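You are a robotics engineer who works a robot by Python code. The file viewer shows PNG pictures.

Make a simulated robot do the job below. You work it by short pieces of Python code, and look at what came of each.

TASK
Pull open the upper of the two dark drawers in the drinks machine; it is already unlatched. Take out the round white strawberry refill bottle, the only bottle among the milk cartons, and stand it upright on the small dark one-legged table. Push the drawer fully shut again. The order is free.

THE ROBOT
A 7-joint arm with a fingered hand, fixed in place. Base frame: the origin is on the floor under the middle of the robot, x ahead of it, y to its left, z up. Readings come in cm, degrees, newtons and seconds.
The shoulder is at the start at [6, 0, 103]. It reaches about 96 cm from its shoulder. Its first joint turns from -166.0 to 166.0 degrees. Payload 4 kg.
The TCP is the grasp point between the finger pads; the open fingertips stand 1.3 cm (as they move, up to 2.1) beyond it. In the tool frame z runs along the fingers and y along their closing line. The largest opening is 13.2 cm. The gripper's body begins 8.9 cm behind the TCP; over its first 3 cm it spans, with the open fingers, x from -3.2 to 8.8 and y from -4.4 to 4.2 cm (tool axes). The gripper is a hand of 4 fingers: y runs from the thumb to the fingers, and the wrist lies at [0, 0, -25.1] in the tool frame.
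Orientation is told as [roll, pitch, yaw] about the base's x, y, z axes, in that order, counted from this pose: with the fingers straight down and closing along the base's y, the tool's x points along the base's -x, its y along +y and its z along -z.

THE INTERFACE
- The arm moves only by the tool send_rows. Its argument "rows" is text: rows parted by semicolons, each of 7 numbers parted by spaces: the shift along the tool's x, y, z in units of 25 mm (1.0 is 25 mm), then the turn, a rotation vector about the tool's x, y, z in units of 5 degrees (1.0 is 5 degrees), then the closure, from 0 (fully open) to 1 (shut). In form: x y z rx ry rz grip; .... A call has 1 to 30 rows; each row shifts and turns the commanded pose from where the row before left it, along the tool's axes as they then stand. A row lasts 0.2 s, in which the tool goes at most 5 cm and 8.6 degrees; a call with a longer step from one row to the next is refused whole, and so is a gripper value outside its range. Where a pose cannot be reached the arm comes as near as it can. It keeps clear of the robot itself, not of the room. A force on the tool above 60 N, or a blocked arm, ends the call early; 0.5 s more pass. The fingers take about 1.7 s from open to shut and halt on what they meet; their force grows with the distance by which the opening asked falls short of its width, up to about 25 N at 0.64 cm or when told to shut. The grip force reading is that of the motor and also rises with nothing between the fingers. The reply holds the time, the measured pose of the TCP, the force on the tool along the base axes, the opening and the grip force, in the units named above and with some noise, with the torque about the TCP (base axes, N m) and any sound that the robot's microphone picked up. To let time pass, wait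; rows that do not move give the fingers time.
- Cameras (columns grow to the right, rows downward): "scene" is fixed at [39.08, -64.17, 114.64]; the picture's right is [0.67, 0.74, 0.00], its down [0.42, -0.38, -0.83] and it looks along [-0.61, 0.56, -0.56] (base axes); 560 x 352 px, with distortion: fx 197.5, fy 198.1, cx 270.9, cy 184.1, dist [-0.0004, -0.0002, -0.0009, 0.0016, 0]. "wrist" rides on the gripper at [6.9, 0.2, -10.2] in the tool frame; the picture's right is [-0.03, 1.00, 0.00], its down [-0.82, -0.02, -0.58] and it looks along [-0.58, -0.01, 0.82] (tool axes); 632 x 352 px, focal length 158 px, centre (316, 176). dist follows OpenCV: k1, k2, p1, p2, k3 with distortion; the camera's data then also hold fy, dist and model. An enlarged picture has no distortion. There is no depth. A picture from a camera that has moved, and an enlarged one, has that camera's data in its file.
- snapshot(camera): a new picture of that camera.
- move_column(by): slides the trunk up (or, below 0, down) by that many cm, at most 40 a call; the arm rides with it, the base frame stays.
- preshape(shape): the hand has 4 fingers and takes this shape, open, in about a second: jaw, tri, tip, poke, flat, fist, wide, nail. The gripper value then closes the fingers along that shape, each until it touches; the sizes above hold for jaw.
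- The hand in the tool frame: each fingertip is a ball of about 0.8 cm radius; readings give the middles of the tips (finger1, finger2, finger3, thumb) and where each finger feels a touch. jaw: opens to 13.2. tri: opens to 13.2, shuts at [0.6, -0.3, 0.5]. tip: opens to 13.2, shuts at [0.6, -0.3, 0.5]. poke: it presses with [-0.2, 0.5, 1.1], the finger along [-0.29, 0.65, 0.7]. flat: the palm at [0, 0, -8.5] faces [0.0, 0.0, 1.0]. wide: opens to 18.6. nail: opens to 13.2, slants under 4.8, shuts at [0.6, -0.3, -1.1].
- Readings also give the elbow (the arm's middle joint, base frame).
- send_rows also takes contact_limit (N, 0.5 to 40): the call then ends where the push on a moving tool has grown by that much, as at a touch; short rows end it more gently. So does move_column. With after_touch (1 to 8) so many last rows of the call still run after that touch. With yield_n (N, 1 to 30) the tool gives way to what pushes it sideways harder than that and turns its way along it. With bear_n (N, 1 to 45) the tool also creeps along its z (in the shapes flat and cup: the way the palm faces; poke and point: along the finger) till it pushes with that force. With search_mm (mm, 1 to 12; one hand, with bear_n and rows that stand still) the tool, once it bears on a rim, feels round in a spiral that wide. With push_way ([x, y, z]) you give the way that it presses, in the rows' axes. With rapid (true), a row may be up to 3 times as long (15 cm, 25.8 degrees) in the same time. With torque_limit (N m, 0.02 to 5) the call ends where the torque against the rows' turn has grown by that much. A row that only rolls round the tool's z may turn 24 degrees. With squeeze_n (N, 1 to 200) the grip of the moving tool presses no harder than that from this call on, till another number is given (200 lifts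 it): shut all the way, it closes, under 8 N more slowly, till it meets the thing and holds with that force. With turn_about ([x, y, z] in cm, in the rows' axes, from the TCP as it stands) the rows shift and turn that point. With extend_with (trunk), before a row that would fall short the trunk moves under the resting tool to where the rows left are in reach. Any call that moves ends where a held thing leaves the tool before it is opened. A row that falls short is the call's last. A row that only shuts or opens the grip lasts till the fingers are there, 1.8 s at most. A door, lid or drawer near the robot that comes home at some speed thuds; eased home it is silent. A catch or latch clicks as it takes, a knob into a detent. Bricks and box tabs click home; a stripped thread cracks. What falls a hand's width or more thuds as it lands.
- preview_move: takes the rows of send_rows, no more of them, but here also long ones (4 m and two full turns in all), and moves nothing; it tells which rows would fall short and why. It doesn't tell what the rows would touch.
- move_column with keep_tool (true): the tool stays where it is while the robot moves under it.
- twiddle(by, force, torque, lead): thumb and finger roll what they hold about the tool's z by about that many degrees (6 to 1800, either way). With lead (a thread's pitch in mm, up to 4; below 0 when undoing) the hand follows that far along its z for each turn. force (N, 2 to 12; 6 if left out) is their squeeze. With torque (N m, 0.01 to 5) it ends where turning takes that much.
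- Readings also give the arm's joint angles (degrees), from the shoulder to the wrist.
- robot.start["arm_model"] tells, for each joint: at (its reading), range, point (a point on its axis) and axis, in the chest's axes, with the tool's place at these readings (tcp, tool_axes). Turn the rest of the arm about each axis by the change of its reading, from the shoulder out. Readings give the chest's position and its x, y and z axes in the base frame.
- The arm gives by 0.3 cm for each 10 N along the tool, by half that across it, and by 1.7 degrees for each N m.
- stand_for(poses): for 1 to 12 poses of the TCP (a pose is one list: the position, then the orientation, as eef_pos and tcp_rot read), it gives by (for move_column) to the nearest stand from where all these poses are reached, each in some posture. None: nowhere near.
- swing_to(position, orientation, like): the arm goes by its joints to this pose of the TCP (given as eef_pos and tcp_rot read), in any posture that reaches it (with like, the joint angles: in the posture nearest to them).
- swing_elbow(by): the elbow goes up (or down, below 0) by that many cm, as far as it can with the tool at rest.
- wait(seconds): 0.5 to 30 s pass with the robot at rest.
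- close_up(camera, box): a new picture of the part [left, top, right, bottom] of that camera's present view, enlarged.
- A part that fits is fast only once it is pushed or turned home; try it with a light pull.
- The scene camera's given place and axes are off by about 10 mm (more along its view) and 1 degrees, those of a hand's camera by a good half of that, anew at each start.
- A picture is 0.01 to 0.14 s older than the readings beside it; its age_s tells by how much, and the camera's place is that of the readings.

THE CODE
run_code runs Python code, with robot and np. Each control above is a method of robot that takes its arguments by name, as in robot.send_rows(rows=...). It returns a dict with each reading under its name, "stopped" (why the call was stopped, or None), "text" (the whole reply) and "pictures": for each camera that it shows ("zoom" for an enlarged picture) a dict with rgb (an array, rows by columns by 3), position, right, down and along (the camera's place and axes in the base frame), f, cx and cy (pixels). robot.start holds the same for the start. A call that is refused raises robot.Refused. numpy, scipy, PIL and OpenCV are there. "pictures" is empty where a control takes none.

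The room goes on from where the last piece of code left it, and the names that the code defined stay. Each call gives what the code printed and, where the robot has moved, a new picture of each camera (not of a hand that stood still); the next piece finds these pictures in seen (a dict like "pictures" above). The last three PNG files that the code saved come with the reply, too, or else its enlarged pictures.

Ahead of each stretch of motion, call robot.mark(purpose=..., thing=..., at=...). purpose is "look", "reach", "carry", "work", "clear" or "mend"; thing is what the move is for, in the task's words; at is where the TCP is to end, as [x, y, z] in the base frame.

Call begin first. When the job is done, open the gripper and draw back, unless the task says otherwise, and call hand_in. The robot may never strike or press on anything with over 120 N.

Request:
begin()

```text
The code runs in /workdir/runs/start0.
t: 0.0
eef_pos: [-2.97, -45.82, 95.77]
tcp_rot: [0.0, 0.1, 0.1]
force: [0.5, -0.5, -0.3]
wrist_torque: [-0.03, 0.0, 0.0]
gripper_width: 13.2
grasp_force: 0.1
shape: jaw
fingertips: [[1.78, 7.5, 0.49], [-1.88, 7.42, 0.48], [-1.8, -7.35, 0.49], [1.74, -7.44, 0.5]]
joint angles: [57.1, 34.4, -61.7, 102.1, 33.6, 64.2, 139.9]
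elbow: [15.26, -20.3, 132.55]
trunk travel left (down, up): [-47.5, 11.5]
chest position: [0.11, -0.01, 103.05]
chest axes: [[1.0, -0.0001, -0.0001], [0.0001, 1.0, 0.0], [0.0001, 0.0, 1.0]]
at 0 s; pictures: scene, wrist
```

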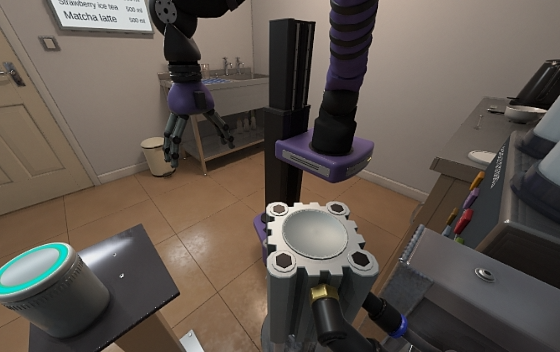

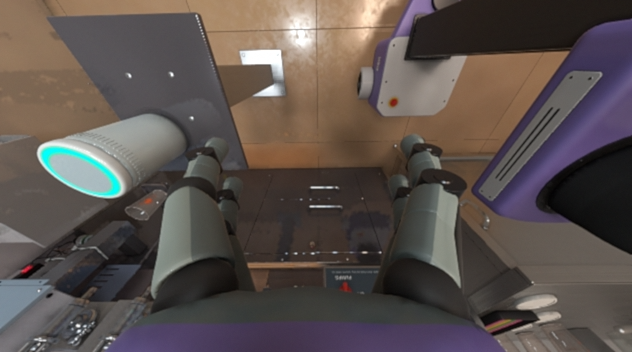

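```python
import cv2, json
from PIL import Image
print({k:(v if k!='pictures' else None) for k,v in robot.start.items()})
for c,p in robot.start['pictures'].items():
    print(c,{k:v for k,v in p.items() if k!='rgb'})
def save(p,name,scale=1,rot=False):
    im=Image.fromarray(p['rgb'] if isinstance(p,dict) else p)
    if rot: im=im.rotate(180)
    if scale!=1: im=im.resize((int(im.width*scale),int(im.height*scale)),Image.LANCZOS)
    im.save(name)
save(robot.start['pictures']['scene'],'s.png',2.5)
save(robot.start['pictures']['wrist'],'w.png',2.5,True)
```

```text
{'stopped': None, 'text': 't: 0.0\neef_pos: [-2.97, -45.82, 95.77]\ntcp_rot: [0.0, 0.1, 0.1]\nforce: [0.5, -0.5, -0.3]\nwrist_torque: [-0.03, 0.0, 0.0]\ngripper_width: 13.2\ngrasp_force: 0.1\nshape: jaw\nfingertips: [[1.78, 7.5, 0.49], [-1.88, 7.42, 0.48], [-1.8, -7.35, 0.49], [1.74, -7.44, 0.5]]\njoint angles: [57.1, 34.4, -61.7, 102.1, 33.6, 64.2, 139.9]\nelbow: [15.26, -20.3, 132.55]\ntrunk travel left (down, up): [-47.5, 11.5]\nchest position: [0.11, -0.01, 103.05]\nchest axes: [[1.0, -0.0001, -0.0001], [0.0001, 1.0, 0.0], [0.0001, 0.0, 1.0]]', 't': 0.0, 'eef_pos': [-2.97, -45.82, 95.77], 'tcp_rot': [0.0, 0.1, 0.1], 'force': [0.5, -0.5, -0.3], 'wrist_torque': [-0.03, 0.0, 0.0], 'gripper_width': 13.2, 'grasp_force': 0.1, 'shape': 'jaw', 'fingertips': [[1.78, 7.5, 0.49], [-1.88, 7.42, 0.48], [-1.8, -7.35, 0.49], [1.74, -7.44, 0.5]], 'joint angles': [57.1, 34.4, -61.7, 102.1, 33.6, 64.2, 139.9], 'elbow': [15.26, -20.3, 132.55], 'trunk travel left (down, up)': [-47.5, 11.5], 'chest position': [0.11, -0.01, 103.05], 'chest axes': [[1.0, -0.0001, -0.0001], [0.0001, 1.0, 0.0], [0.0001, 0.0, 1.0]], 'pictures': None, 'arm_model': {'at': [57.05, 34.37, -61.74, 102.15, 33.56, 64.2, 139.91], 'range': [[-164.0, 164.0],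 [-84.0, 118.0], [-147.0, 147.0], [2.0, 147.0], [-164.0, 164.0], [-115.0, 115.0], [-172.0, 172.0]], 'point': [[5.99, 0.0, -16.54], [5.99, 0.01, 0.02], [9.4, -5.25, 9.17], [15.36, -20.53, 29.53], [9.94, -30.19, 27.75], [-3.07, -45.68, 17.98], [-3.07, -45.68, 10.98]], 'axis': [[0.0001, 0.0, -1.0], [0.8392, 0.5439, 0.0], [0.3069, -0.4736, 0.8255], [0.7928, -0.3527, -0.4971], [-0.5794, -0.6893, -0.4349], [0.7653, -0.6437, 0.0008], [0.0003, -0.0008, -1.0]], 'slides': [False, False, False, False, False, False, False], 'tcp': [-3.06, -45.7, -7.16], 'tool_axes': [[-1.0, -0.0004, -0.0003], [-0.0004, 1.0, -0.0008], [0.0003, -0.0008, -1.0]]}}
scene {'position': array([ 39.08, -64.17, 114.64]), 'right': array([0.6738, 0.7389, 0.    ]), 'down': array([ 0.4172, -0.3805, -0.8253]), 'along': array([-0.6098,  0.5561, -0.5647]), 'f': 197.5, 'cx': 270.9, 'cy': 184.1, 'fy': 198.1, 'dist': array([-0.0004, -0.0002, -0.0009,  0.0016,  0.    ]), 'model': 'radial', 'age_s': 0.085}
wrist {'position': array([ -9.98, -45.48, 105.88]), 'right': array([ 2.520e-02,  9.997e-01, -1.000e-04]), 'down': array([ 0.8161, -0.0206,  0.5776]), 'along': array([ 0.5774, -0.0146, -0.8164]), 'f': 158.0, 'cx': 316.0, 'cy': 176.0, 'age_s': 0.088}
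at 0 s; pictures: s.png, w.png
```

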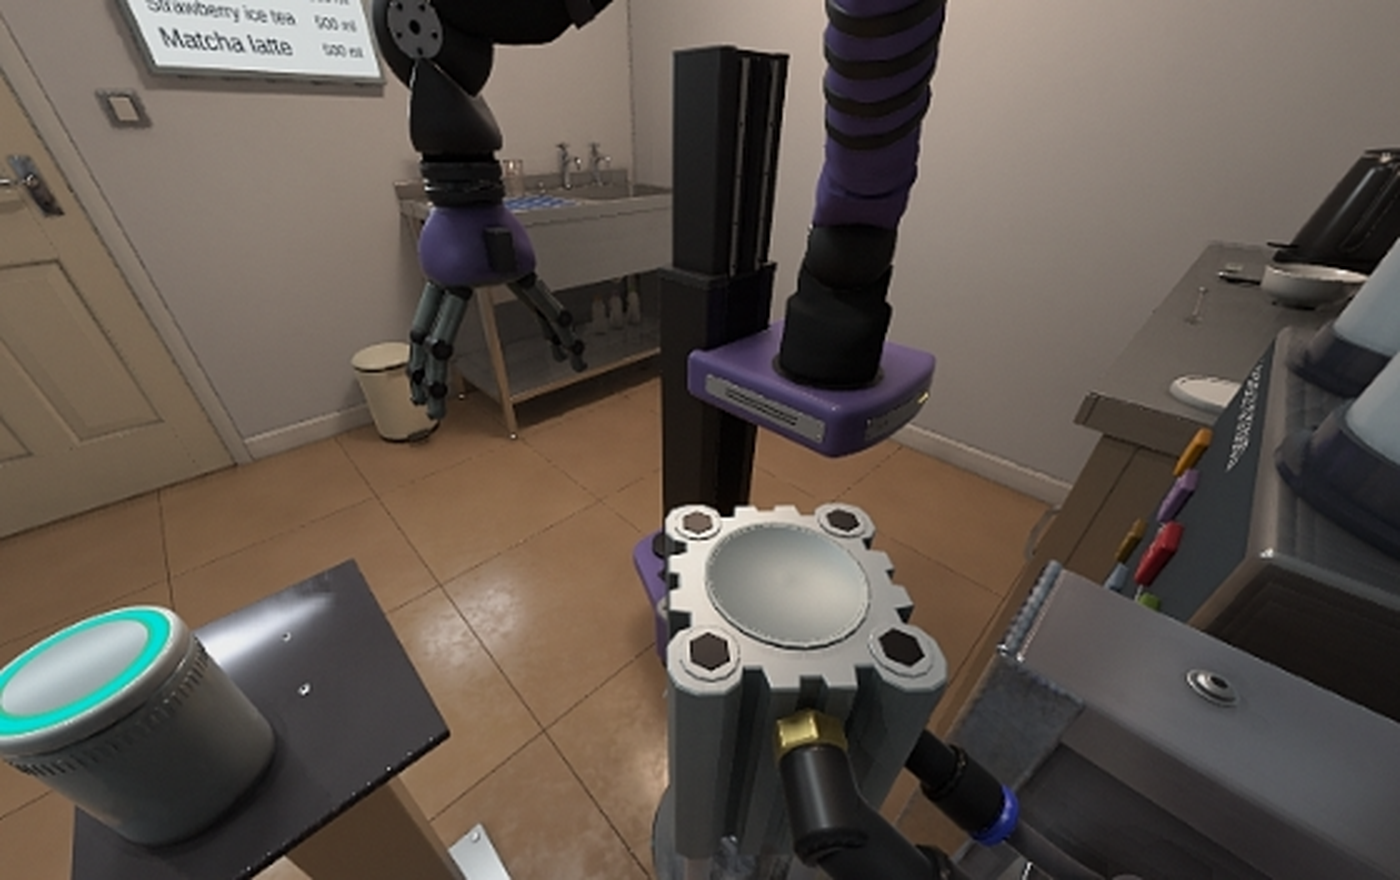

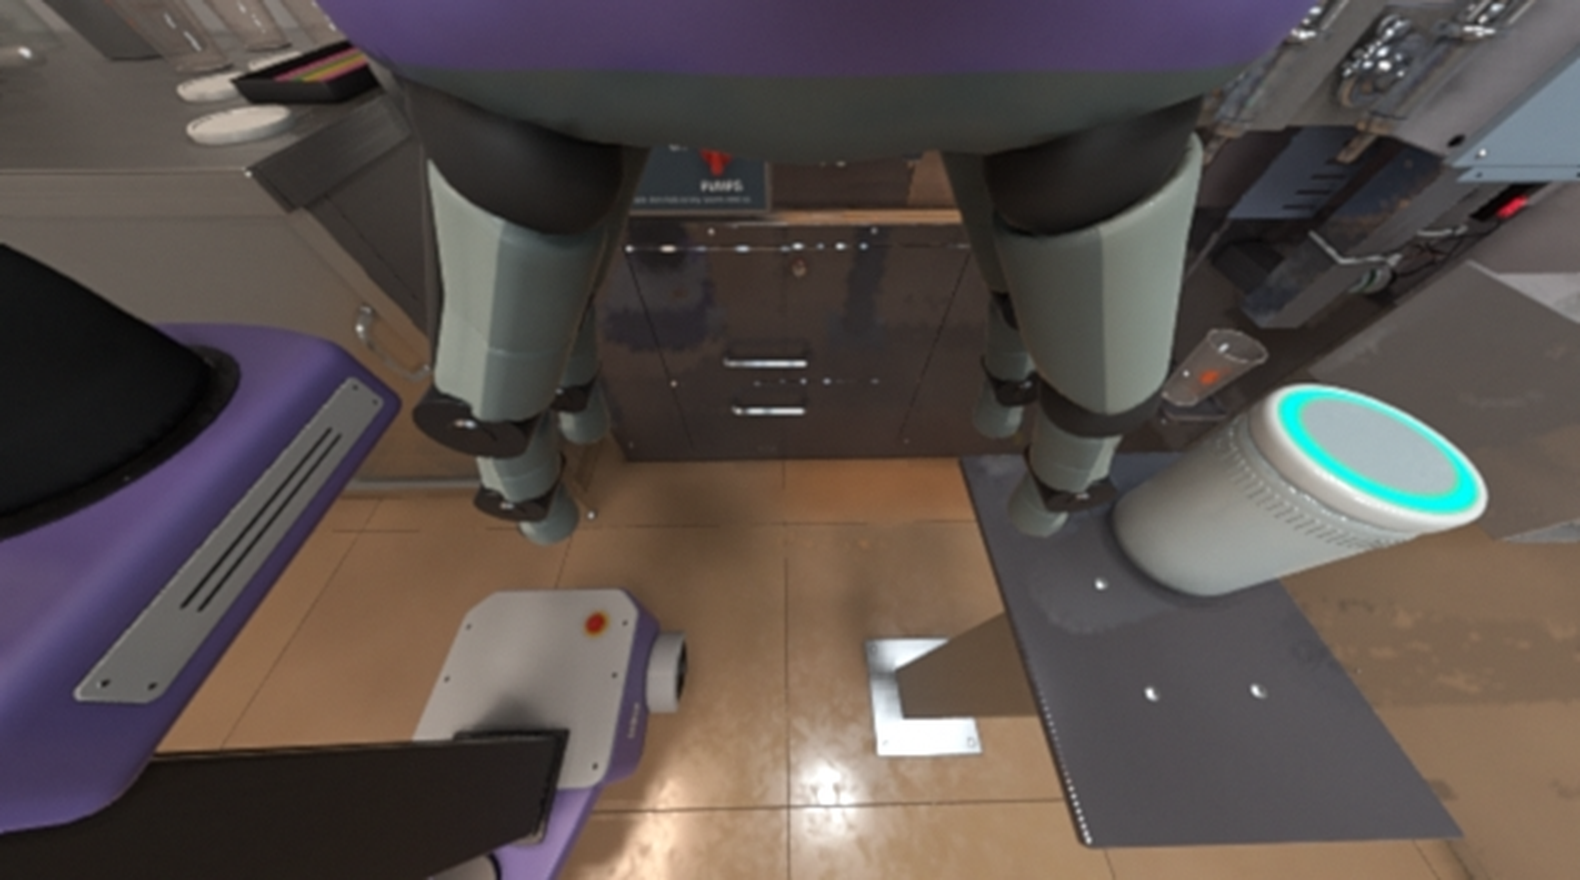

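```python
def zoom(cam,box,name,rot=False):
    r=robot.close_up(camera=cam,box=box)
    p=r['pictures']['zoom']
    save(p,name,1,rot)
    return p
z1=zoom('wrist',[230,155,400,295],'z1.png',True)
print({k:v for k,v in z1.items() if k!='rgb'}, z1['rgb'].shape)
z2=zoom('wrist',[0,0,300,200],'z2.png',True)
z3=zoom('wrist',[0,150,260,352],'z3.png',True)
```

```text
{'position': array([ -9.98, -45.48, 105.88]), 'right': array([ 2.520e-02,  9.997e-01, -1.000e-04]), 'down': array([ 0.8161, -0.0206,  0.5776]), 'along': array([ 0.5774, -0.0146, -0.8164]), 'f': 397.4, 'cx': 318.5, 'cy': 52.8, 'age_s': 0.088} (352, 632, 3)
at 0 s; pictures: z1.png, z2.png, z3.png
```

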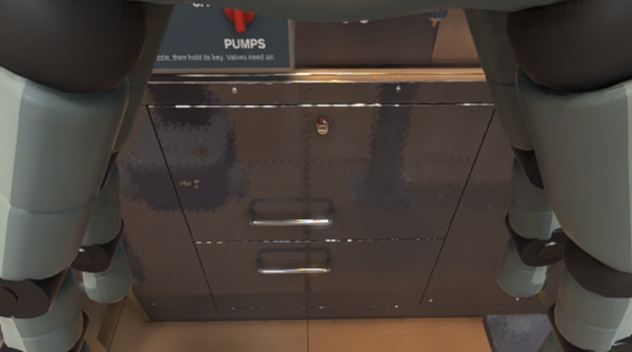

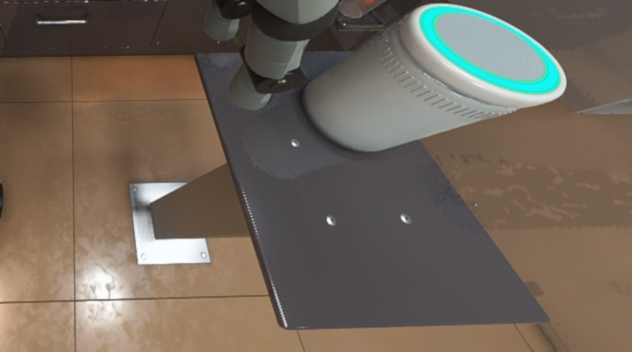

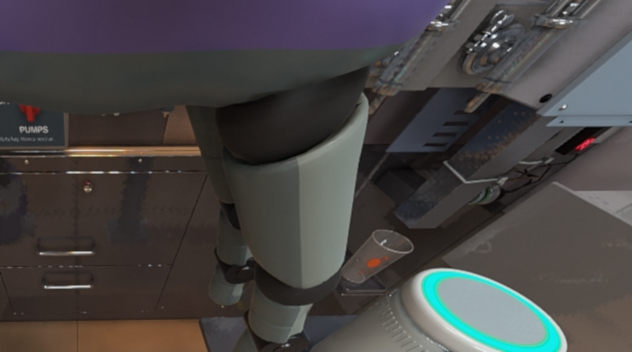

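```python
def ray(p,u,v):
    fx=p['f']; fy=p.get('fy',fx)
    x=(u-p['cx'])/fx; y=(v-p['cy'])/fy
    if 'dist' in p and p['dist'] is not None:
        K=np.array([[fx,0,p['cx']],[0,fy,p['cy']],[0,0,1]])
        x,y=cv2.undistortPoints(np.array([[[u,v]]],float),K,np.array(p['dist'])).ravel()
    d=np.array(p['along'])+x*np.array(p['right'])+y*np.array(p['down'])
    return np.array(p['position'],float),d/np.linalg.norm(d)
def hit(p,u,v,ax,val):
    o,d=ray(p,u,v); t=(val-o[ax])/d[ax]; return o+t*d
def proj(p,P):
    d=np.array(P,float)-p['position']; z=d@p['along']
    return np.array([p['cx']+p['f']*(d@p['right'])/z,p['cy']+p.get('fy',p['f'])*(d@p['down'])/z])
def tri(*obs):
    A=np.zeros((3,3));b=np.zeros(3);R=[]
    for p,u,v in obs:
        o,d=ray(p,u,v);M=np.eye(3)-np.outer(d,d);A+=M;b+=M@o;R.append((M,o))
    X=np.linalg.solve(A,b)
    return X,[round(float(np.linalg.norm(M@(X-o))),2) for M,o in R]
def R180(u,v): return 631-u,351-v
np.set_printoptions(precision=2,suppress=True)
S=robot.start['pictures']['scene'];W0=robot.start['pictures']['wrist']
for uv in [(147,321),(310,319),(480,316)]:
    print('floor',hit(z1,*R180(*uv),2,0))
# table corners
print(tri((z2,*R180(283,328)),(S,355/2.5,561/2.5)))
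print(tri((z2,*R180(197,55)),(S,449/2.5,735/2.5)))
print(tri((z2,*R180(331,220)),(S,287/2.5,637/2.5)))
print(tri((z2,*R180(295,143)),(S,305/2.5,689/2.5)))
zs=zoom('scene',[0,200,220,352],'z1.png')
zs2=zoom('scene',[340,130,560,352],'z2.png')
z4=zoom('wrist',[280,170,380,260],'z3.png',True)
```

```text
floor [57.45  4.73  0.  ]
floor [ 56.91 -46.38   0.  ]
floor [  56.68 -100.17    0.  ]
(array([-17.11, -64.08,  71.56]), [0.55, 0.55])
(array([ 10.79, -63.8 ,  72.38]), [0.36, 0.36])
(array([ -9.3, -72. ,  72.4]), [0.45, 0.45])
(array([ -1.69, -71.83,  72.58]), [0.41, 0.41])
at 0 s; pictures: z1.png, z2.png, z3.png
```

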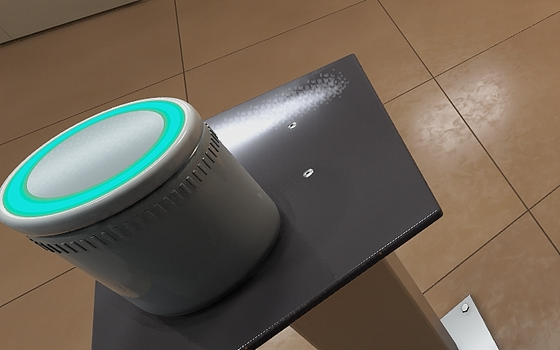

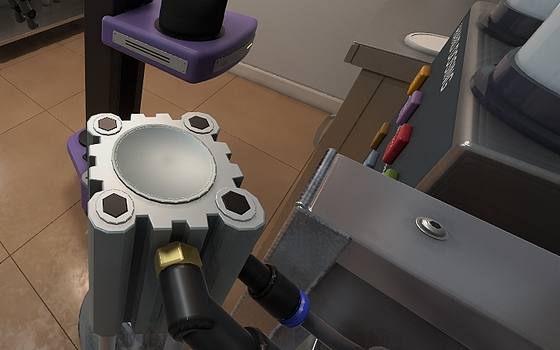

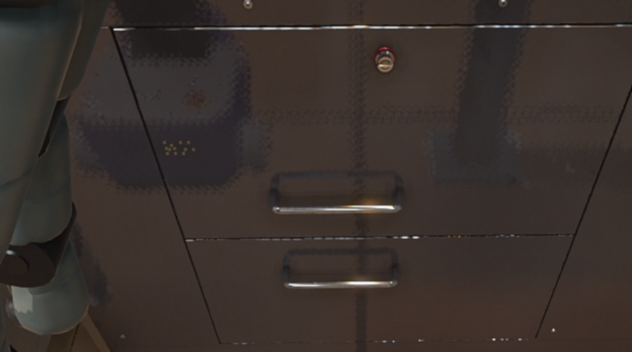

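```python
for n,uv in dict(tl=(113,29),tr=(631,26),ml=(187,240),mr=(573,235),bl=(220,342),br=(537,337),lock=(385,55),hl=(275,176),hr=(400,175),h2l=(287,254),h2r=(395,252)).items():
    print(n,hit(z4,*R180(*uv),0,57))
for x in (53,52):
  for n,uv in dict(hl=(275,210),hr=(400,208),h2l=(287,285),h2r=(395,283)).items():
    print(n,x,hit(z4,*R180(*uv),0,x))
z5=zoom('wrist',[0,240,170,352],'z1.png',True)
z6=zoom('wrist',[430,230,632,352],'z2.png',True)
z7=zoom('scene',[220,170,460,352],'z3.png')
```

```text
tl [ 57.   -18.82  69.22]
tr [ 57.   -76.52  68.77]
ml [ 57.   -18.88  35.62]
mr [ 57.   -79.04  35.15]
bl [ 57.   -18.4    7.38]
br [ 57.   -79.65   6.83]
lock [ 57.   -48.93  65.71]
hl [ 57.   -34.02  48.03]
hr [ 57.   -51.38  47.83]
h2l [ 57.   -33.93  31.99]
h2r [ 57.   -51.21  31.99]
hl 53 [ 53.   -33.95  45.45]
hr 53 [ 53.   -51.27  45.41]
h2l 53 [ 53.   -33.82  29.07]
h2r 53 [ 53.   -51.12  29.05]
hl 52 [ 52.   -34.13  46.41]
hr 52 [ 52.   -51.17  46.37]
h2l 52 [ 52.   -34.01  30.29]
h2r 52 [ 52.   -51.03  30.27]
at 0 s; pictures: z1.png, z2.png, z3.png
```

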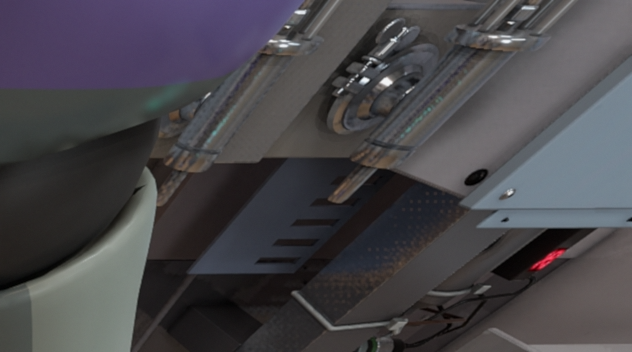

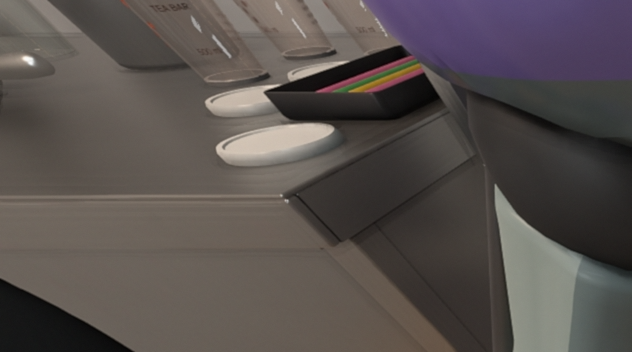

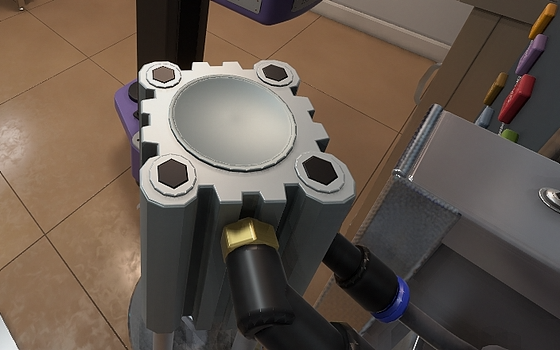

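```python
from scipy.spatial.transform import Rotation as Rot, Slerp
from scipy.optimize import least_squares
R0=np.diag([-1.,1,-1])
def rpy2R(r): return Rot.from_euler('xyz',r,degrees=True).as_matrix()@R0
def R2rpy(R): return Rot.from_matrix(R@R0).as_euler('xyz',degrees=True)
def Rzy(z,y):
    z=np.array(z,float);z/=np.linalg.norm(z);y=np.array(y,float);y-=z*(y@z);y/=np.linalg.norm(y)
    return np.column_stack([np.cross(y,z),y,z])
AM=robot.start['arm_model']
def fk(q,chest=(0.11,0,103.05)):
    T=np.eye(4);pts=[]
    for i in range(7):
        a=np.array(AM['axis'][i]);a=a/np.linalg.norm(a);p=np.array(AM['point'][i])
        pts.append((T@np.r_[p,1])[:3]+chest)
        Ri=Rot.from_rotvec(a*np.radians(q[i]-AM['at'][i])).as_matrix()
        Ti=np.eye(4);Ti[:3,:3]=Ri;Ti[:3,3]=p-Ri@p;T=T@Ti
    return (T@np.r_[AM['tcp'],1])[:3]+chest, T[:3,:3]@np.array(AM['tool_axes']).T, np.array(pts)
RG=np.array(AM['range'])
def ik(P,R,q0,chest=(0.11,0,103.05),w=0.02):
    q0=np.clip(q0,RG[:,0]+.01,RG[:,1]-.01)
    def f(q):
        p,r,_=fk(q,chest)
        return np.r_[p-P,np.degrees(Rot.from_matrix(r@R.T).as_rotvec())*.5,w*(q-q0)]
    s=least_squares(f,q0,bounds=(RG[:,0],RG[:,1]))
    return s.x,np.linalg.norm(s.fun[:6])
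last=robot.start
def cur(): return np.array(last['eef_pos'],float),rpy2R(last['tcp_rot'])
def poses2rows(poses,start=None):
    p,R=start or cur();out=[]
    for P,Rn,g in poses:
        d=R.T@(np.array(P)-p)/2.5; w=np.degrees(Rot.from_matrix(R.T@Rn).as_rotvec())/5
        out.append(' '.join('%.4f'%x for x in [*d,*w,g])); p,R=np.array(P),Rn
    return '; '.join(out)
def path(wps,g0,v=3.5,wv=6.5,start=None,ease=True,blend=0.35,n=None):
    # wps: list of (P,R,g); corners rounded, eased ends
    p,R=start or cur();K=[(p,R,g0)]+[(np.array(a,float),b,c) for a,b,c in wps]
    seg=[max(np.linalg.norm(K[i+1][0]-K[i][0])/v,np.degrees(Rot.from_matrix(K[i][1].T@K[i+1][1]).magnitude())/wv,1e-3) for i in range(len(K)-1)]
    T=np.r_[0,np.cumsum(seg)];sl=Slerp(T,Rot.from_matrix([k[1] for k in K]));PP=np.array([k[0] for k in K])
    def lin(t): return np.array([np.interp(t,T,PP[:,j]) for j in range(3)])
    def pos(t):
        for i in range(1,len(K)-1):
            b=blend*min(seg[i-1],seg[i])
            if abs(t-T[i])<b:
                s=(t-T[i]+b)/(2*b);return (1-s)**2*lin(T[i]-b)+2*s*(1-s)*PP[i]+s*s*lin(T[i]+b)
        return lin(t)
    N=n or int(np.ceil(T[-1]))+(2 if ease else 0)
    sp=np.ones(N)
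    if ease and N>=4: sp[[0,-1]]=.35; sp[[1,-2]]=.7
    ts=np.minimum(np.cumsum(sp)/sp.sum()*T[-1],T[-1])
    return [(pos(t),sl(t).as_matrix(),float(np.interp(t,T,[k[2] for k in K]))) for t in ts]
def simq(poses,q=None,chest=None,every=2):
    q=np.array(last['joint angles']) if q is None else q
    chest=np.array(last['chest position']) if chest is None else chest
    for i,(P,R,g) in enumerate(poses):
        q,e=ik(P,R,q,chest)
        if i%every==0 or i==len(poses)-1:
            pts=fk(q,chest)[2];print(i,P,q.round(0),'e%.2f'%e,'elb',pts[3].round(0),'wr',pts[5].round(0))
    return q
def go(poses,**kw):
    global last
    last=robot.send_rows(rows=poses2rows(poses),**kw);print(last['text']);return last
for sgn in (1,-1):
  for tilt in (35,):
    t=np.radians(tilt);Rh=Rzy([np.cos(t),0,-np.sin(t)],[0,0,sgn])
    ps=path([([44,-42.6,52],Rh,.5),([53,-42.6,46],Rh,.5)],0)
    print(sgn,tilt,R2rpy(Rh),len(ps));q=simq(ps,every=4)
    ps2=path([([13,-42.6,46],Rh,.5)],.5,start=ps[-1][:2]);simq(ps2,q,every=4)
    print(robot.preview_move(rows=poses2rows(ps))['text'])
```

```text
1 35 [ 55.   0. -90.] 24
0 [ -2.1  -45.76  94.96] [ 57.  36. -61. 102.  35.  64. 141.] e0.00 elb [ 16. -21. 132.] wr [ -2. -46. 120.]
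4 [  7.09 -45.13  86.4 ] [ 57.  45. -54. 104.  47.  67. 156.] e0.01 elb [ 19. -25. 128.] wr [  3. -48. 111.]
8 [ 17.02 -44.45  77.14] [ 58.  55. -43. 103.  64.  68. 170.] e0.00 elb [ 21. -28. 122.] wr [  7. -49. 100.]
12 [ 26.95 -43.77  67.89] [ 55.  70. -38. 104.  91.  73. 172.] e2.34 elb [ 25. -30. 113.] wr [ 11. -46.  87.]
16 [ 36.88 -43.09  58.63] [ 86.  78.  14.  97.  91.  35. 172.] e2.87 elb [ 10. -37. 107.] wr [ 18. -42.  75.]
20 [ 47.2  -42.6   49.86] [ 90. 103.  36.  79.  90.  19. 172.] e2.27 elb [  8. -35.  92.] wr [ 27. -40.  65.]
23 [ 53.  -42.6  46. ] [ 83. 111.  42.  67.  90.  15. 172.] e3.27 elb [ 13. -33.  87.] wr [ 32. -39.  61.]
0 [ 51.84 -42.6   46.  ] [ 84. 110.  40.  68.  90.  16. 172.] e3.18 elb [ 12. -33.  88.] wr [ 31. -39.  61.]
4 [ 39.61 -42.6   46.  ] [ 93. 103.  25.  79.  90.  29. 172.] e2.75 elb [  6. -35.  91.] wr [ 19. -39.  61.]
8 [ 26.39 -42.6   46.  ] [ 97.  98.   7.  83.  90.  47. 172.] e3.09 elb [  2. -36.  94.] wr [  6. -39.  61.]
12 [ 14.16 -42.6   46.  ] [ 98.  99. -10.  82.  90.  64. 172.] e3.85 elb [  0. -36.  94.] wr [ -6. -38.  61.]
13 [ 13.  -42.6  46. ] [ 98.  99. -12.  81.  90.  65. 172.] e3.94 elb [  0. -35.  94.] wr [ -7. -38.  61.]
would fall short: row 12, 13, 14, 15, 16, 17, 18, 19, 20 (row 12: joint 7 at its end (1 is at the shoulder); short by 3.1 cm and 5.0 degrees; another posture of the arm reaches the last pose; with extend_with the robot looks for a place from which the rows are in reach)
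fingertips at the last pose, as now bent (base frame): [[57.7, -40.8, 51.9], [57.7, -44.4, 51.9], [49.2, -44.4, 39.8], [49.2, -40.8, 39.8]]
-1 35 [-55.   0.  90.] 24
0 [ -2.1  -45.76  94.96] [ 57.  34. -61. 104.  35.  62. 138.] e0.01 elb [ 16. -20. 133.] wr [ -2. -45. 120.]
4 [  7.09 -45.13  86.4 ] [ 59.  32. -45. 118.  52.  44. 114.] e0.03 elb [ 15. -20. 133.] wr [  3. -42. 111.]
8 [ 17.02 -44.45  77.14] [ 68.  41. -25. 124.  86.  37.  69.] e0.05 elb [ 15. -25. 129.] wr [  7. -40. 100.]
12 [ 26.95 -43.77  67.89] [ 66.  58. -17. 118. 111.  48.  33.] e0.02 elb [ 18. -31. 120.] wr [ 12. -39.  88.]
16 [ 36.88 -43.09  58.63] [ 64.  77. -11. 101. 116.  56.  17.] e0.01 elb [ 22. -33. 108.] wr [ 18. -41.  75.]
20 [ 47.2  -42.6   49.86] [ 59.  96.  -7.  72. 113.  56.  17.] e0.02 elb [ 24. -31.  96.] wr [ 27. -43.  64.]
23 [ 53.  -42.6  46. ] [ 55. 105.  -6.  54. 111.  50.  26.] e0.01 elb [ 26. -29.  90.] wr [ 32. -43.  60.]
0 [ 51.84 -42.6   46.  ] [ 56. 105.  -6.  56. 112.  51.  25.] e0.01 elb [ 25. -29.  90.] wr [ 31. -43.  60.]
4 [ 39.61 -42.6   46.  ] [ 65. 102. -11.  70. 110.  61.  14.] e0.01 elb [ 20. -33.  92.] wr [ 19. -43.  60.]
8 [ 26.39 -42.6   46.  ] [ 76. 102. -18.  75. 105.  71.   8.] e0.00 elb [ 14. -35.  92.] wr [  6. -43.  60.]
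12 [ 14.16 -42.6   46.  ] [ 87. 105. -26.  70.  98.  79.   7.] e0.01 elb [  6. -35.  90.] wr [ -6. -43.  60.]
13 [ 13.  -42.6  46. ] [ 88. 105. -27.  70.  97.  80.   7.] e0.00 elb [  5. -35.  90.] wr [ -8. -43.  60.]
every row is in reach
fingertips at the last pose, as now bent (base frame): [[49.2, -44.4, 39.8], [49.2, -40.8, 39.8], [57.7, -40.8, 51.9], [57.7, -44.4, 51.9]]
at 0 s; pictures: scene, wrist
```

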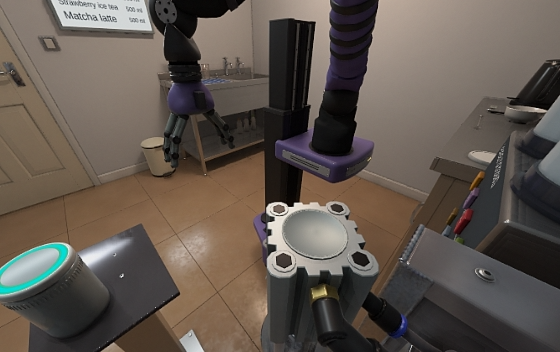

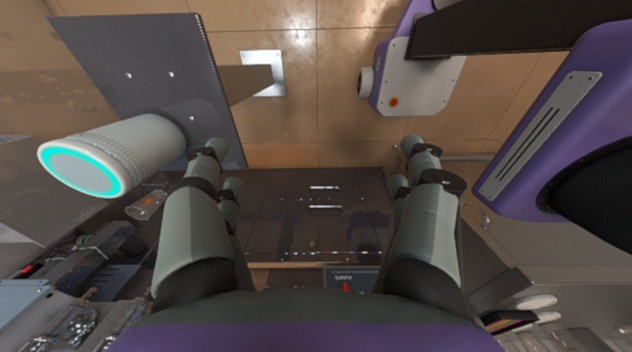

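```python
t=np.radians(35);Rh=Rzy([np.cos(t),0,-np.sin(t)],[0,0,-1])
robot.mark(purpose='reach',thing='handle of the upper dark drawer',at=[39,-42.6,55.5])
go(path([([39,-42.6,55.5],Rh,.5)],0,v=4,wv=7))
W1=robot.snapshot(camera='wrist')['pictures']['wrist'];save(W1,'w.png',2.5)
```

```text
t: 3.9
eef_pos: [38.98, -42.5, 55.74]
tcp_rot: [-55.0, -0.2, 90.1]
force: [0.2, -0.1, -0.1]
wrist_torque: [-0.02, 0.02, 0.01]
gripper_width: 6.59
grasp_force: 0.1
shape: jaw
fingertips: [[1.73, 4.08, 0.52], [-1.78, 4.05, 0.48], [-1.86, -4.16, 0.58], [1.81, -4.08, 0.48]]
joint angles: [69.8, 85.1, -4.7, 89.1, 105.1, 57.8, 8.6]
elbow: [18.51, -34.9, 102.56]
joints allow a turn about the tool's z of: [160.0, -220.0]
trunk travel left (down, up): [-47.5, 11.5]
chest position: [0.11, 0.0, 103.05]
chest axes: [[1.0, -0.0001, -0.0001], [0.0001, 1.0, 0.0], [0.0001, 0.0, 1.0]]
at 4 s; pictures: scene, wrist, w.png
```

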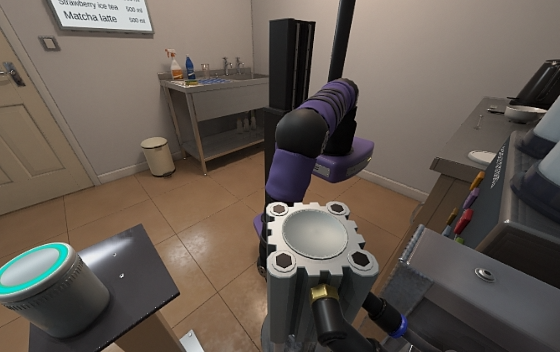

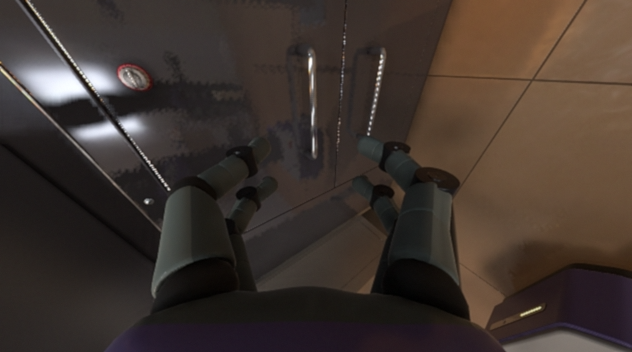

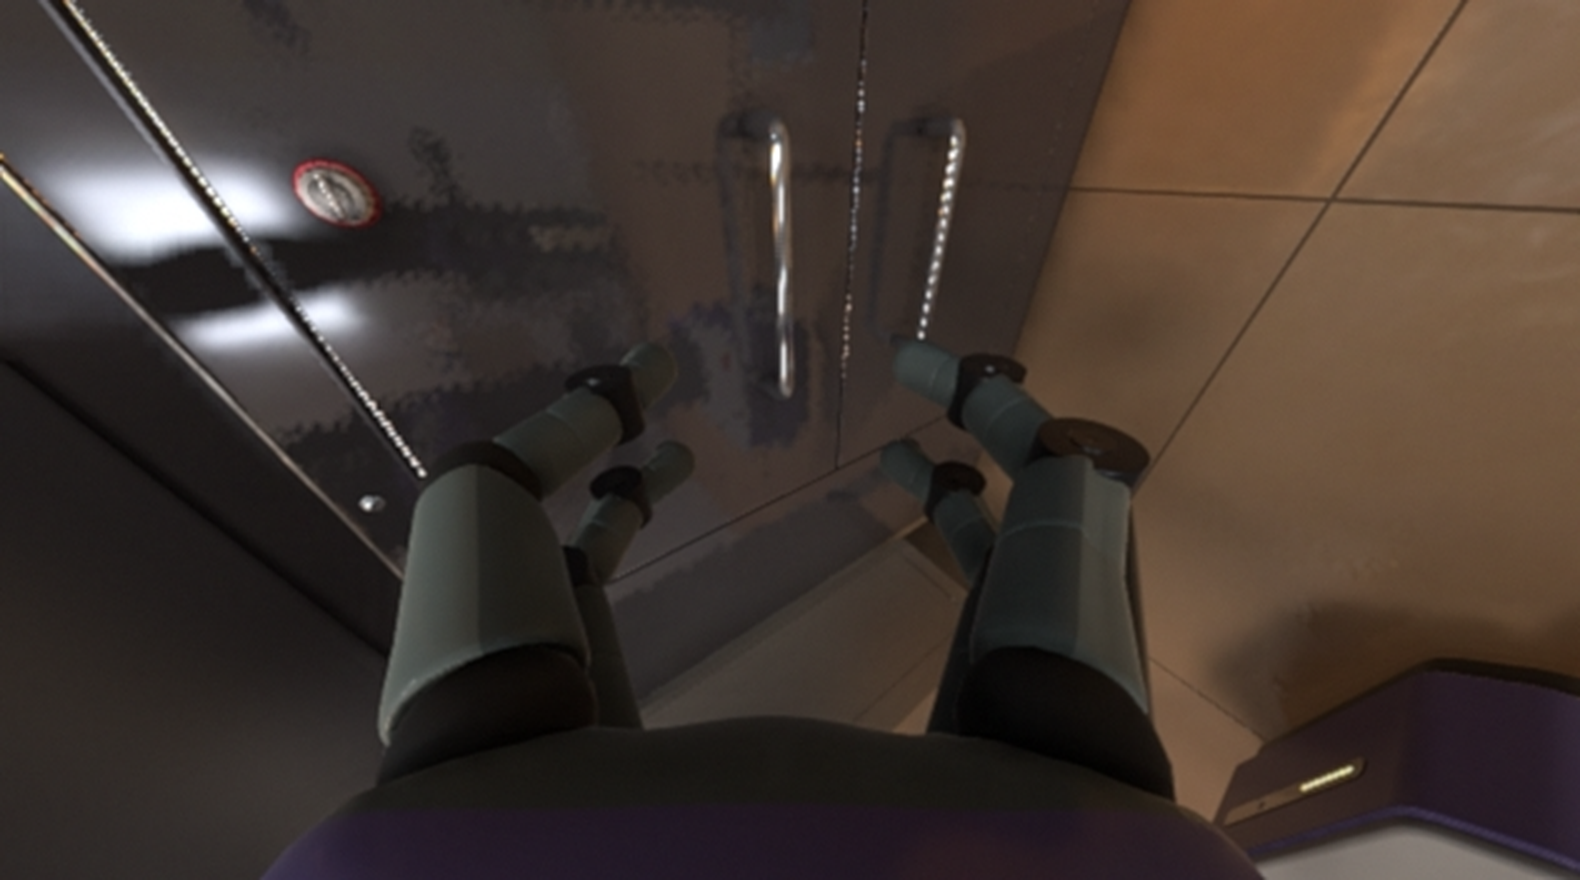

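```python
z8=zoom('wrist',[260,35,400,195],'z1.png')
print(z8['f'],z8['cx'],z8['cy'])
print('lock',tri((z4,*R180(385,55)),(W1,338/2.5,193/2.5)))
print('screw',tri((z4,*R180(248,4)),(W1,372/2.5,503/2.5)))
print('corner ml',tri((z4,*R180(187,240)),(W1,837/2.5,468/2.5)))
print('h r',tri((z4,*R180(399,207)),(W1,777/2.5,128/2.5)))
print('h l',tri((z4,*R180(276,209)),(W1,786/2.5,392/2.5)))
print('h2 r',tri((z4,*R180(395,283)),(W1,957/2.5,126/2.5)))
print('floor',hit(W1,1132/2.5,2/2.5,2,0),hit(W1,1020/2.5,340/2.5,2,0))
```

```text
347.7 285.2 310.2
lock (array([ 57.01, -48.8 ,  65.68]), [0.14, 0.14])
screw (array([ 57.3 , -34.17,  71.69]), [0.14, 0.14])
corner ml (array([ 57.31, -19.03,  36.24]), [0.65, 0.65])
h r (array([ 49.44, -50.61,  48.99]), [0.19, 0.19])
h l (array([ 53.1 , -34.33,  46.12]), [0.46, 0.46])
h2 r (array([ 69.54, -52.25,   9.07]), [0.36, 0.36])
floor [ 58.23 -61.04   0.  ] [ 58.49 -25.73  -0.  ]
at 4 s; pictures: z1.png
```

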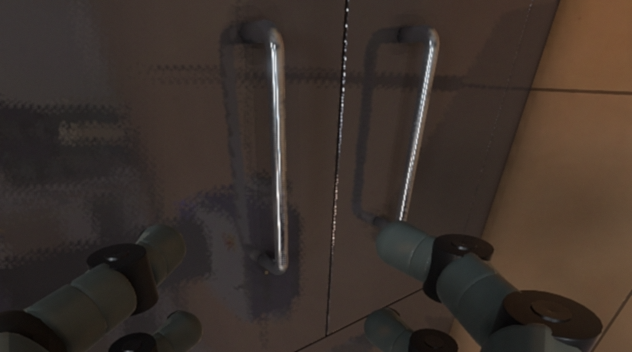

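```python
z9=zoom('wrist',[280,40,340,80],'z1.png')
z10=zoom('wrist',[280,130,340,170],'z2.png')
def mirror_solve(p,uv,uvm,xf):
    o,d=ray(p,*uv);o2,d2=ray(p,*uvm)
    # in xz-plane only
    o2=o2.copy();o2[0]=2*xf-o2[0];d2=d2*[-1,1,1]
    t=np.linalg.solve(np.array([[d[0],-d2[0]],[d[2],-d2[2]]]),(o2-o)[[0,2]])
    return o+t[0]*d
for xf in (57,57.5):
    print(xf,hit(z8,250,31,0,xf),hit(z8,263,262,0,xf),mirror_solve(z8,(279,120),(233,120),xf), mirror_solve(z4,R180(340,209),R180(340,174),xf))
```

```text
57 [ 57.   -51.09  45.89] [ 57.   -33.54  46.19] [ 53.52 -46.03  46.09] [ 53.37 -42.92  45.06]
57.5 [ 57.5  -51.13  45.6 ] [ 57.5  -33.24  45.9 ] [ 53.95 -45.97  45.8 ] [ 53.85 -42.91  44.61]
at 4 s; pictures: z1.png, z2.png
```

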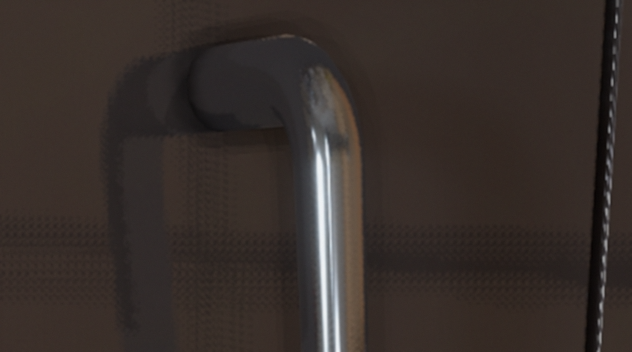

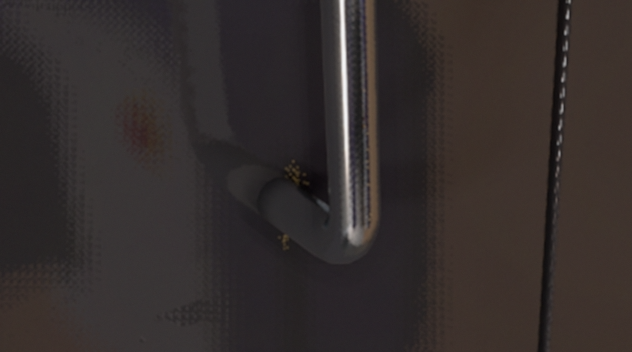

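```python
from PIL import ImageDraw
def overlay(p,pts,name,scale=1,rad=None):
    im=Image.fromarray(p['rgb']);im=im.resize((int(im.width*scale),int(im.height*scale)),Image.LANCZOS);d=ImageDraw.Draw(im)
    for P in pts:
        u,v=proj(p,P)*scale; r=3 if rad is None else rad*p['f']*scale/((np.array(P)-p['position'])@p['along'])
        d.ellipse([u-r,v-r,u+r,v+r],outline=(255,255,0))
    im.save(name)
def tips():
    P,R=cur();return [P+R@np.array(t) for t in last['fingertips']]
z11=zoom('wrist',[226,115,406,215],'z1.png')
overlay(z11,tips(),'z1.png',2,0.8)
```

```text
at 4 s; pictures: z1.png
```

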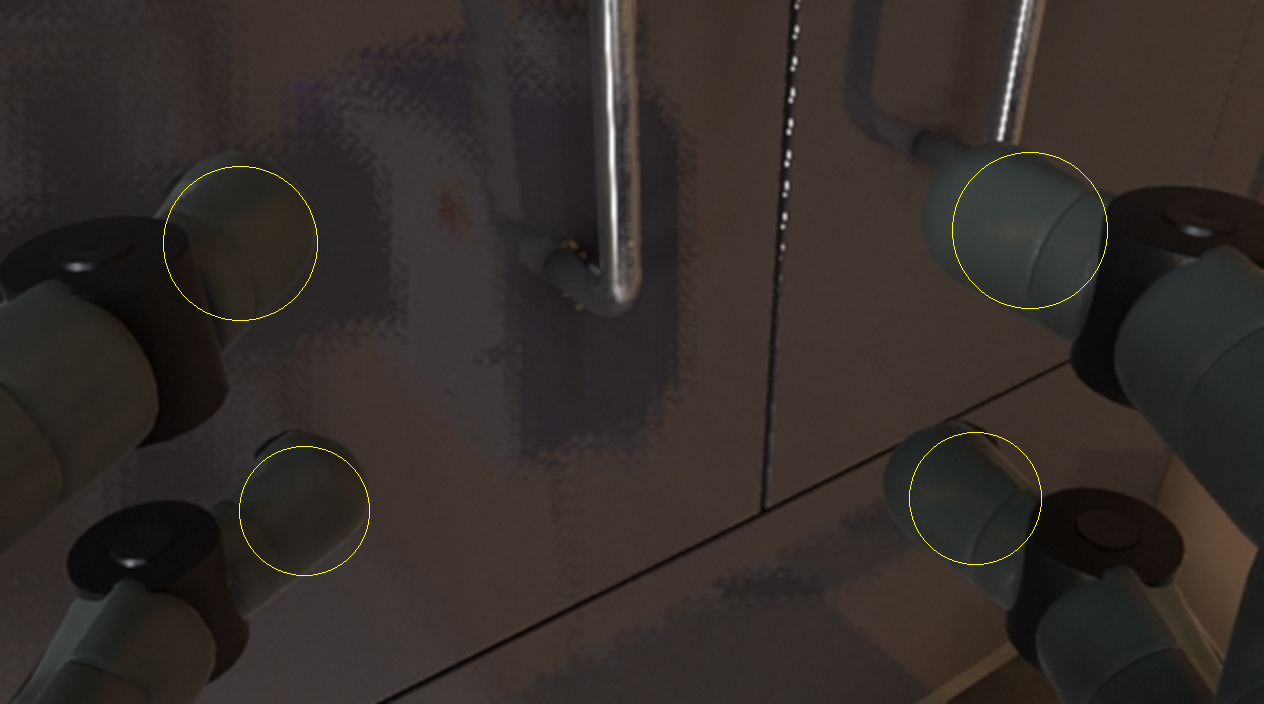

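```python
G=np.array([54.15,-42.4,45.2])
robot.mark(purpose='reach',thing='handle of the upper dark drawer',at=list(G))
go(path([(G-3.2*Rh[:,2],Rh,.75)],.5,v=3.5))
z12=zoom('wrist',[226,60,406,260],'z1.png')
overlay(z12,tips()+[[53.6,y,45.6] for y in (-48,-46,-39,-37)],'z1.png',2,0.7)
```

```text
t: 5.8
eef_pos: [51.55, -42.6, 47.08]
tcp_rot: [-55.1, 0.1, 89.8]
force: [0.3, -0.6, 0.0]
wrist_torque: [0.01, 0.01, 0.02]
gripper_width: 3.04
grasp_force: 0.1
shape: jaw
fingertips: [[1.78, 2.24, 0.5], [-1.79, 2.23, 0.48], [-1.8, -2.21, 0.48], [1.81, -2.38, 0.49]]
joint angles: [60.1, 102.0, 1.0, 59.8, 106.5, 47.0, 20.8]
elbow: [23.84, -30.79, 91.92]
joints allow a turn about the tool's z of: [150.0, -220.0]
trunk travel left (down, up): [-47.5, 11.5]
chest position: [0.11, -0.01, 103.05]
chest axes: [[1.0, -0.0001, -0.0001], [0.0001, 1.0, 0.0001], [0.0001, -0.0001, 1.0]]
at 6 s; pictures: scene, wrist, z1.png
```

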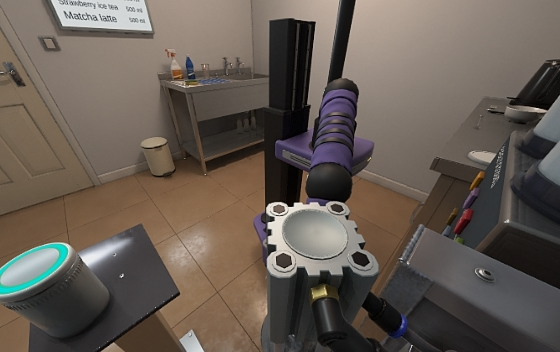

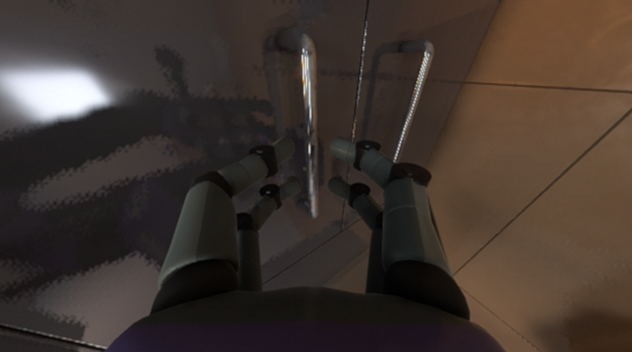

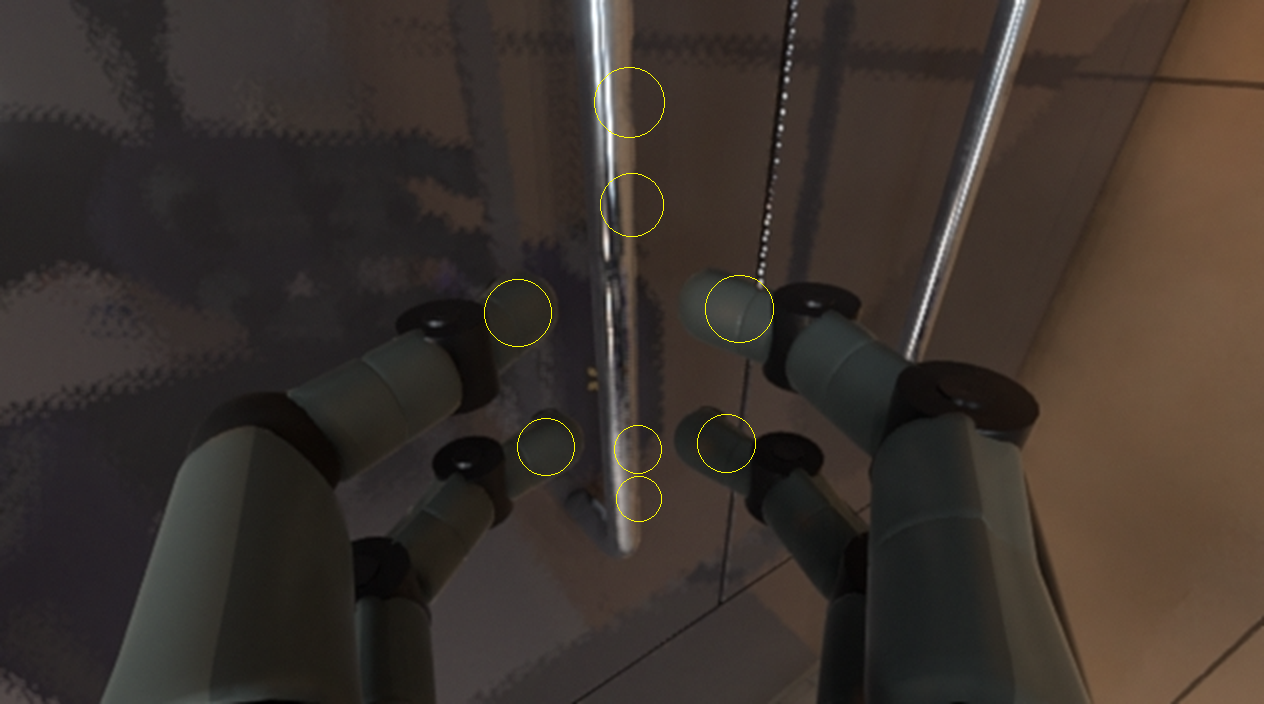

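```python
W2=seen['wrist']
z13=zoom('wrist',[260,15,350,70],'z1.png')
z14=zoom('wrist',[270,180,350,230],'z2.png')
```

```text
at 6 s; pictures: z1.png, z2.png
```

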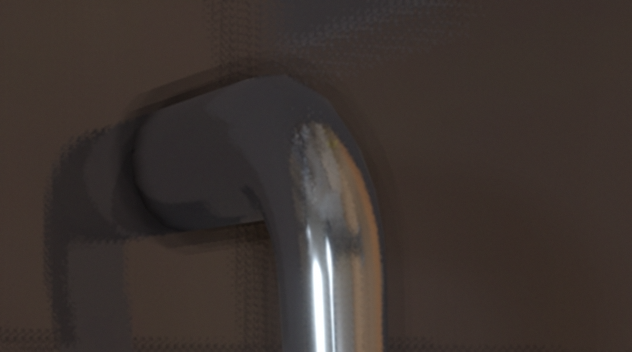

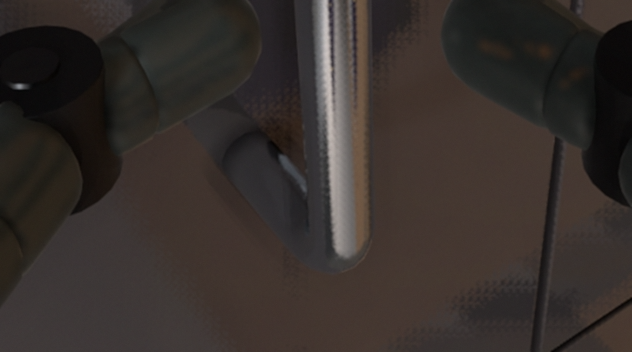

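```python
print('left end',tri((z10,350,236),(z14,338,238)))
print('left foot',tri((z10,283,203),(z14,252,160)))
print('right foot',tri((z9,226,88),(z13,192,170)))
print('right spot',tri((z9,317,70),(z13,313,128)))
# bar diameter from widths
for p,u1,u2,v in ((z9,301,364,340),(z13,284,384,345),(z10,322,376,10),(z14,296,372,10)):
    o,d=ray(p,(u1+u2)/2,v);X=hit(p,(u1+u2)/2,v,0,53.6);print(X,(u2-u1)/p['f']*((X-o)@p['along']))
```

```text
left end (array([ 55.22, -33.37,  45.34]), [0.01, 0.01])
left foot (array([ 58.21, -33.06,  45.42]), [0.03, 0.03])
right foot (array([ 58.56, -51.07,  45.04]), [0.02, 0.02])
right spot (array([ 55.56, -51.13,  45.03]), [0.02, 0.02])
[ 53.6  -47.46  46.2 ] 1.0604516088719913
[ 53.6  -49.21  46.15] 1.013817635600009
[ 53.6  -39.51  46.21] 1.0880737851805387
[ 53.6  -40.08  46.19] 1.0574333974554992
at 6 s; pictures: none, as the robot has not moved
```

```python
P,R=cur()
G=P+4.4*Rh[:,2]-0.25*Rh[:,1];print(G)
robot.mark(purpose='reach',thing='handle of the upper dark drawer',at=list(G))
go(path([(G,Rh,.8)],.75,v=1.2,ease=False),contact_limit=5)
if not last['stopped']:
    last=robot.send_rows(rows='0 0 0 0 0 0 1');print(last['text'])
```

```text
[ 55.3  -42.6   44.76]
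t: 8.1
eef_pos: [55.45, -42.6, 44.61]
tcp_rot: [-55.1, 0.1, 89.8]
force: [0.1, 0.1, -0.2]
wrist_torque: [0.0, -0.01, 0.01]
gripper_width: 2.6
grasp_force: 0.0
shape: jaw
fingertips: [[1.8, 2.08, 0.56], [-1.84, 2.13, 0.51], [-1.84, -2.14, 0.51], [1.75, -2.11, 0.47]]
joint angles: [56.3, 109.4, 1.0, 45.1, 103.3, 43.8, 30.2]
elbow: [24.9, -28.07, 87.43]
joints allow a turn about the tool's z of: [140.0, -210.0]
trunk travel left (down, up): [-47.5, 11.5]
chest position: [0.12, -0.01, 103.05]
chest axes: [[1.0, -0.0001, -0.0002], [0.0001, 1.0, 0.0], [0.0002, 0.0, 1.0]]
t: 9.6
eef_pos: [55.43, -42.65, 44.6]
tcp_rot: [-55.2, 0.2, 89.8]
force: [0.8, -0.2, 0.1]
mean force: [0.17, 0.14, 0.1]
wrist_torque: [0.02, 0.03, -0.02]
gripper_width: 0.01
grasp_force: 25.0
shape: jaw
fingertips: [[1.76, 0.38, 0.36], [-1.81, 0.56, 0.53], [-1.8, -0.51, 0.51], [1.83, -0.59, 0.44]]
joint angles: [56.3, 109.4, 1.0, 45.0, 103.3, 43.8, 30.3]
elbow: [24.9, -28.07, 87.43]
joints allow a turn about the tool's z of: [140.0, -210.0]
trunk travel left (down, up): [-47.5, 11.5]
chest position: [0.12, -0.01, 103.05]
chest axes: [[1.0, -0.0001, -0.0002], [0.0001, 1.0, 0.0], [0.0002, 0.0, 1.0]]
at 10 s; pictures: scene, wrist
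```

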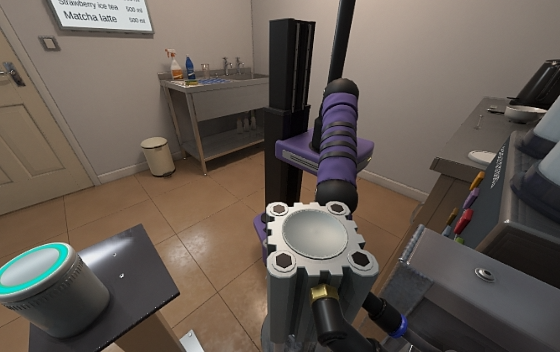

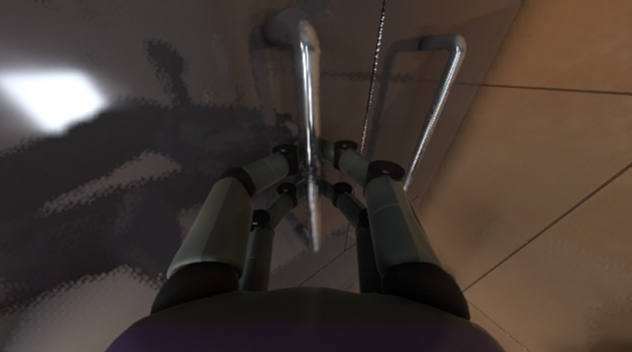

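```python
G0=cur()[0];Rh=cur()[1]
robot.mark(purpose='work',thing='upper dark drawer',at=list(G0+[-20,0,0]))
xs=np.cumsum([.3,.5,.8,1.1,1.4,1.6,1.7,1.7,1.7,1.7,1.7,1.6,1.5,1.2,.9,.6])
go([(G0+[-x,0,0],Rh,1) for x in xs],yield_n=8)
```

```text
t: 13.2
eef_pos: [35.57, -42.69, 44.86]
tcp_rot: [-55.1, 0.1, 90.4]
force: [4.9, 0.5, 1.4]
wrist_torque: [-0.04, 0.01, 0.04]
gripper_width: 0.01
grasp_force: 25.0
shape: jaw
fingertips: [[1.85, 0.09, 0.38], [-1.76, 0.41, 0.43], [-1.8, -0.51, 0.51], [1.78, -0.66, 0.46]]
joint angles: [74.9, 102.6, -4.1, 69.7, 100.6, 57.3, 9.8]
elbow: [14.98, -33.96, 91.36]
joints allow a turn about the tool's z of: [160.0, -200.0]
trunk travel left (down, up): [-47.5, 11.5]
chest position: [0.12, 0.0, 103.05]
chest axes: [[1.0, -0.0001, -0.0002], [0.0001, 1.0, 0.0], [0.0002, 0.0, 1.0]]
at 13 s; pictures: scene, wrist
```

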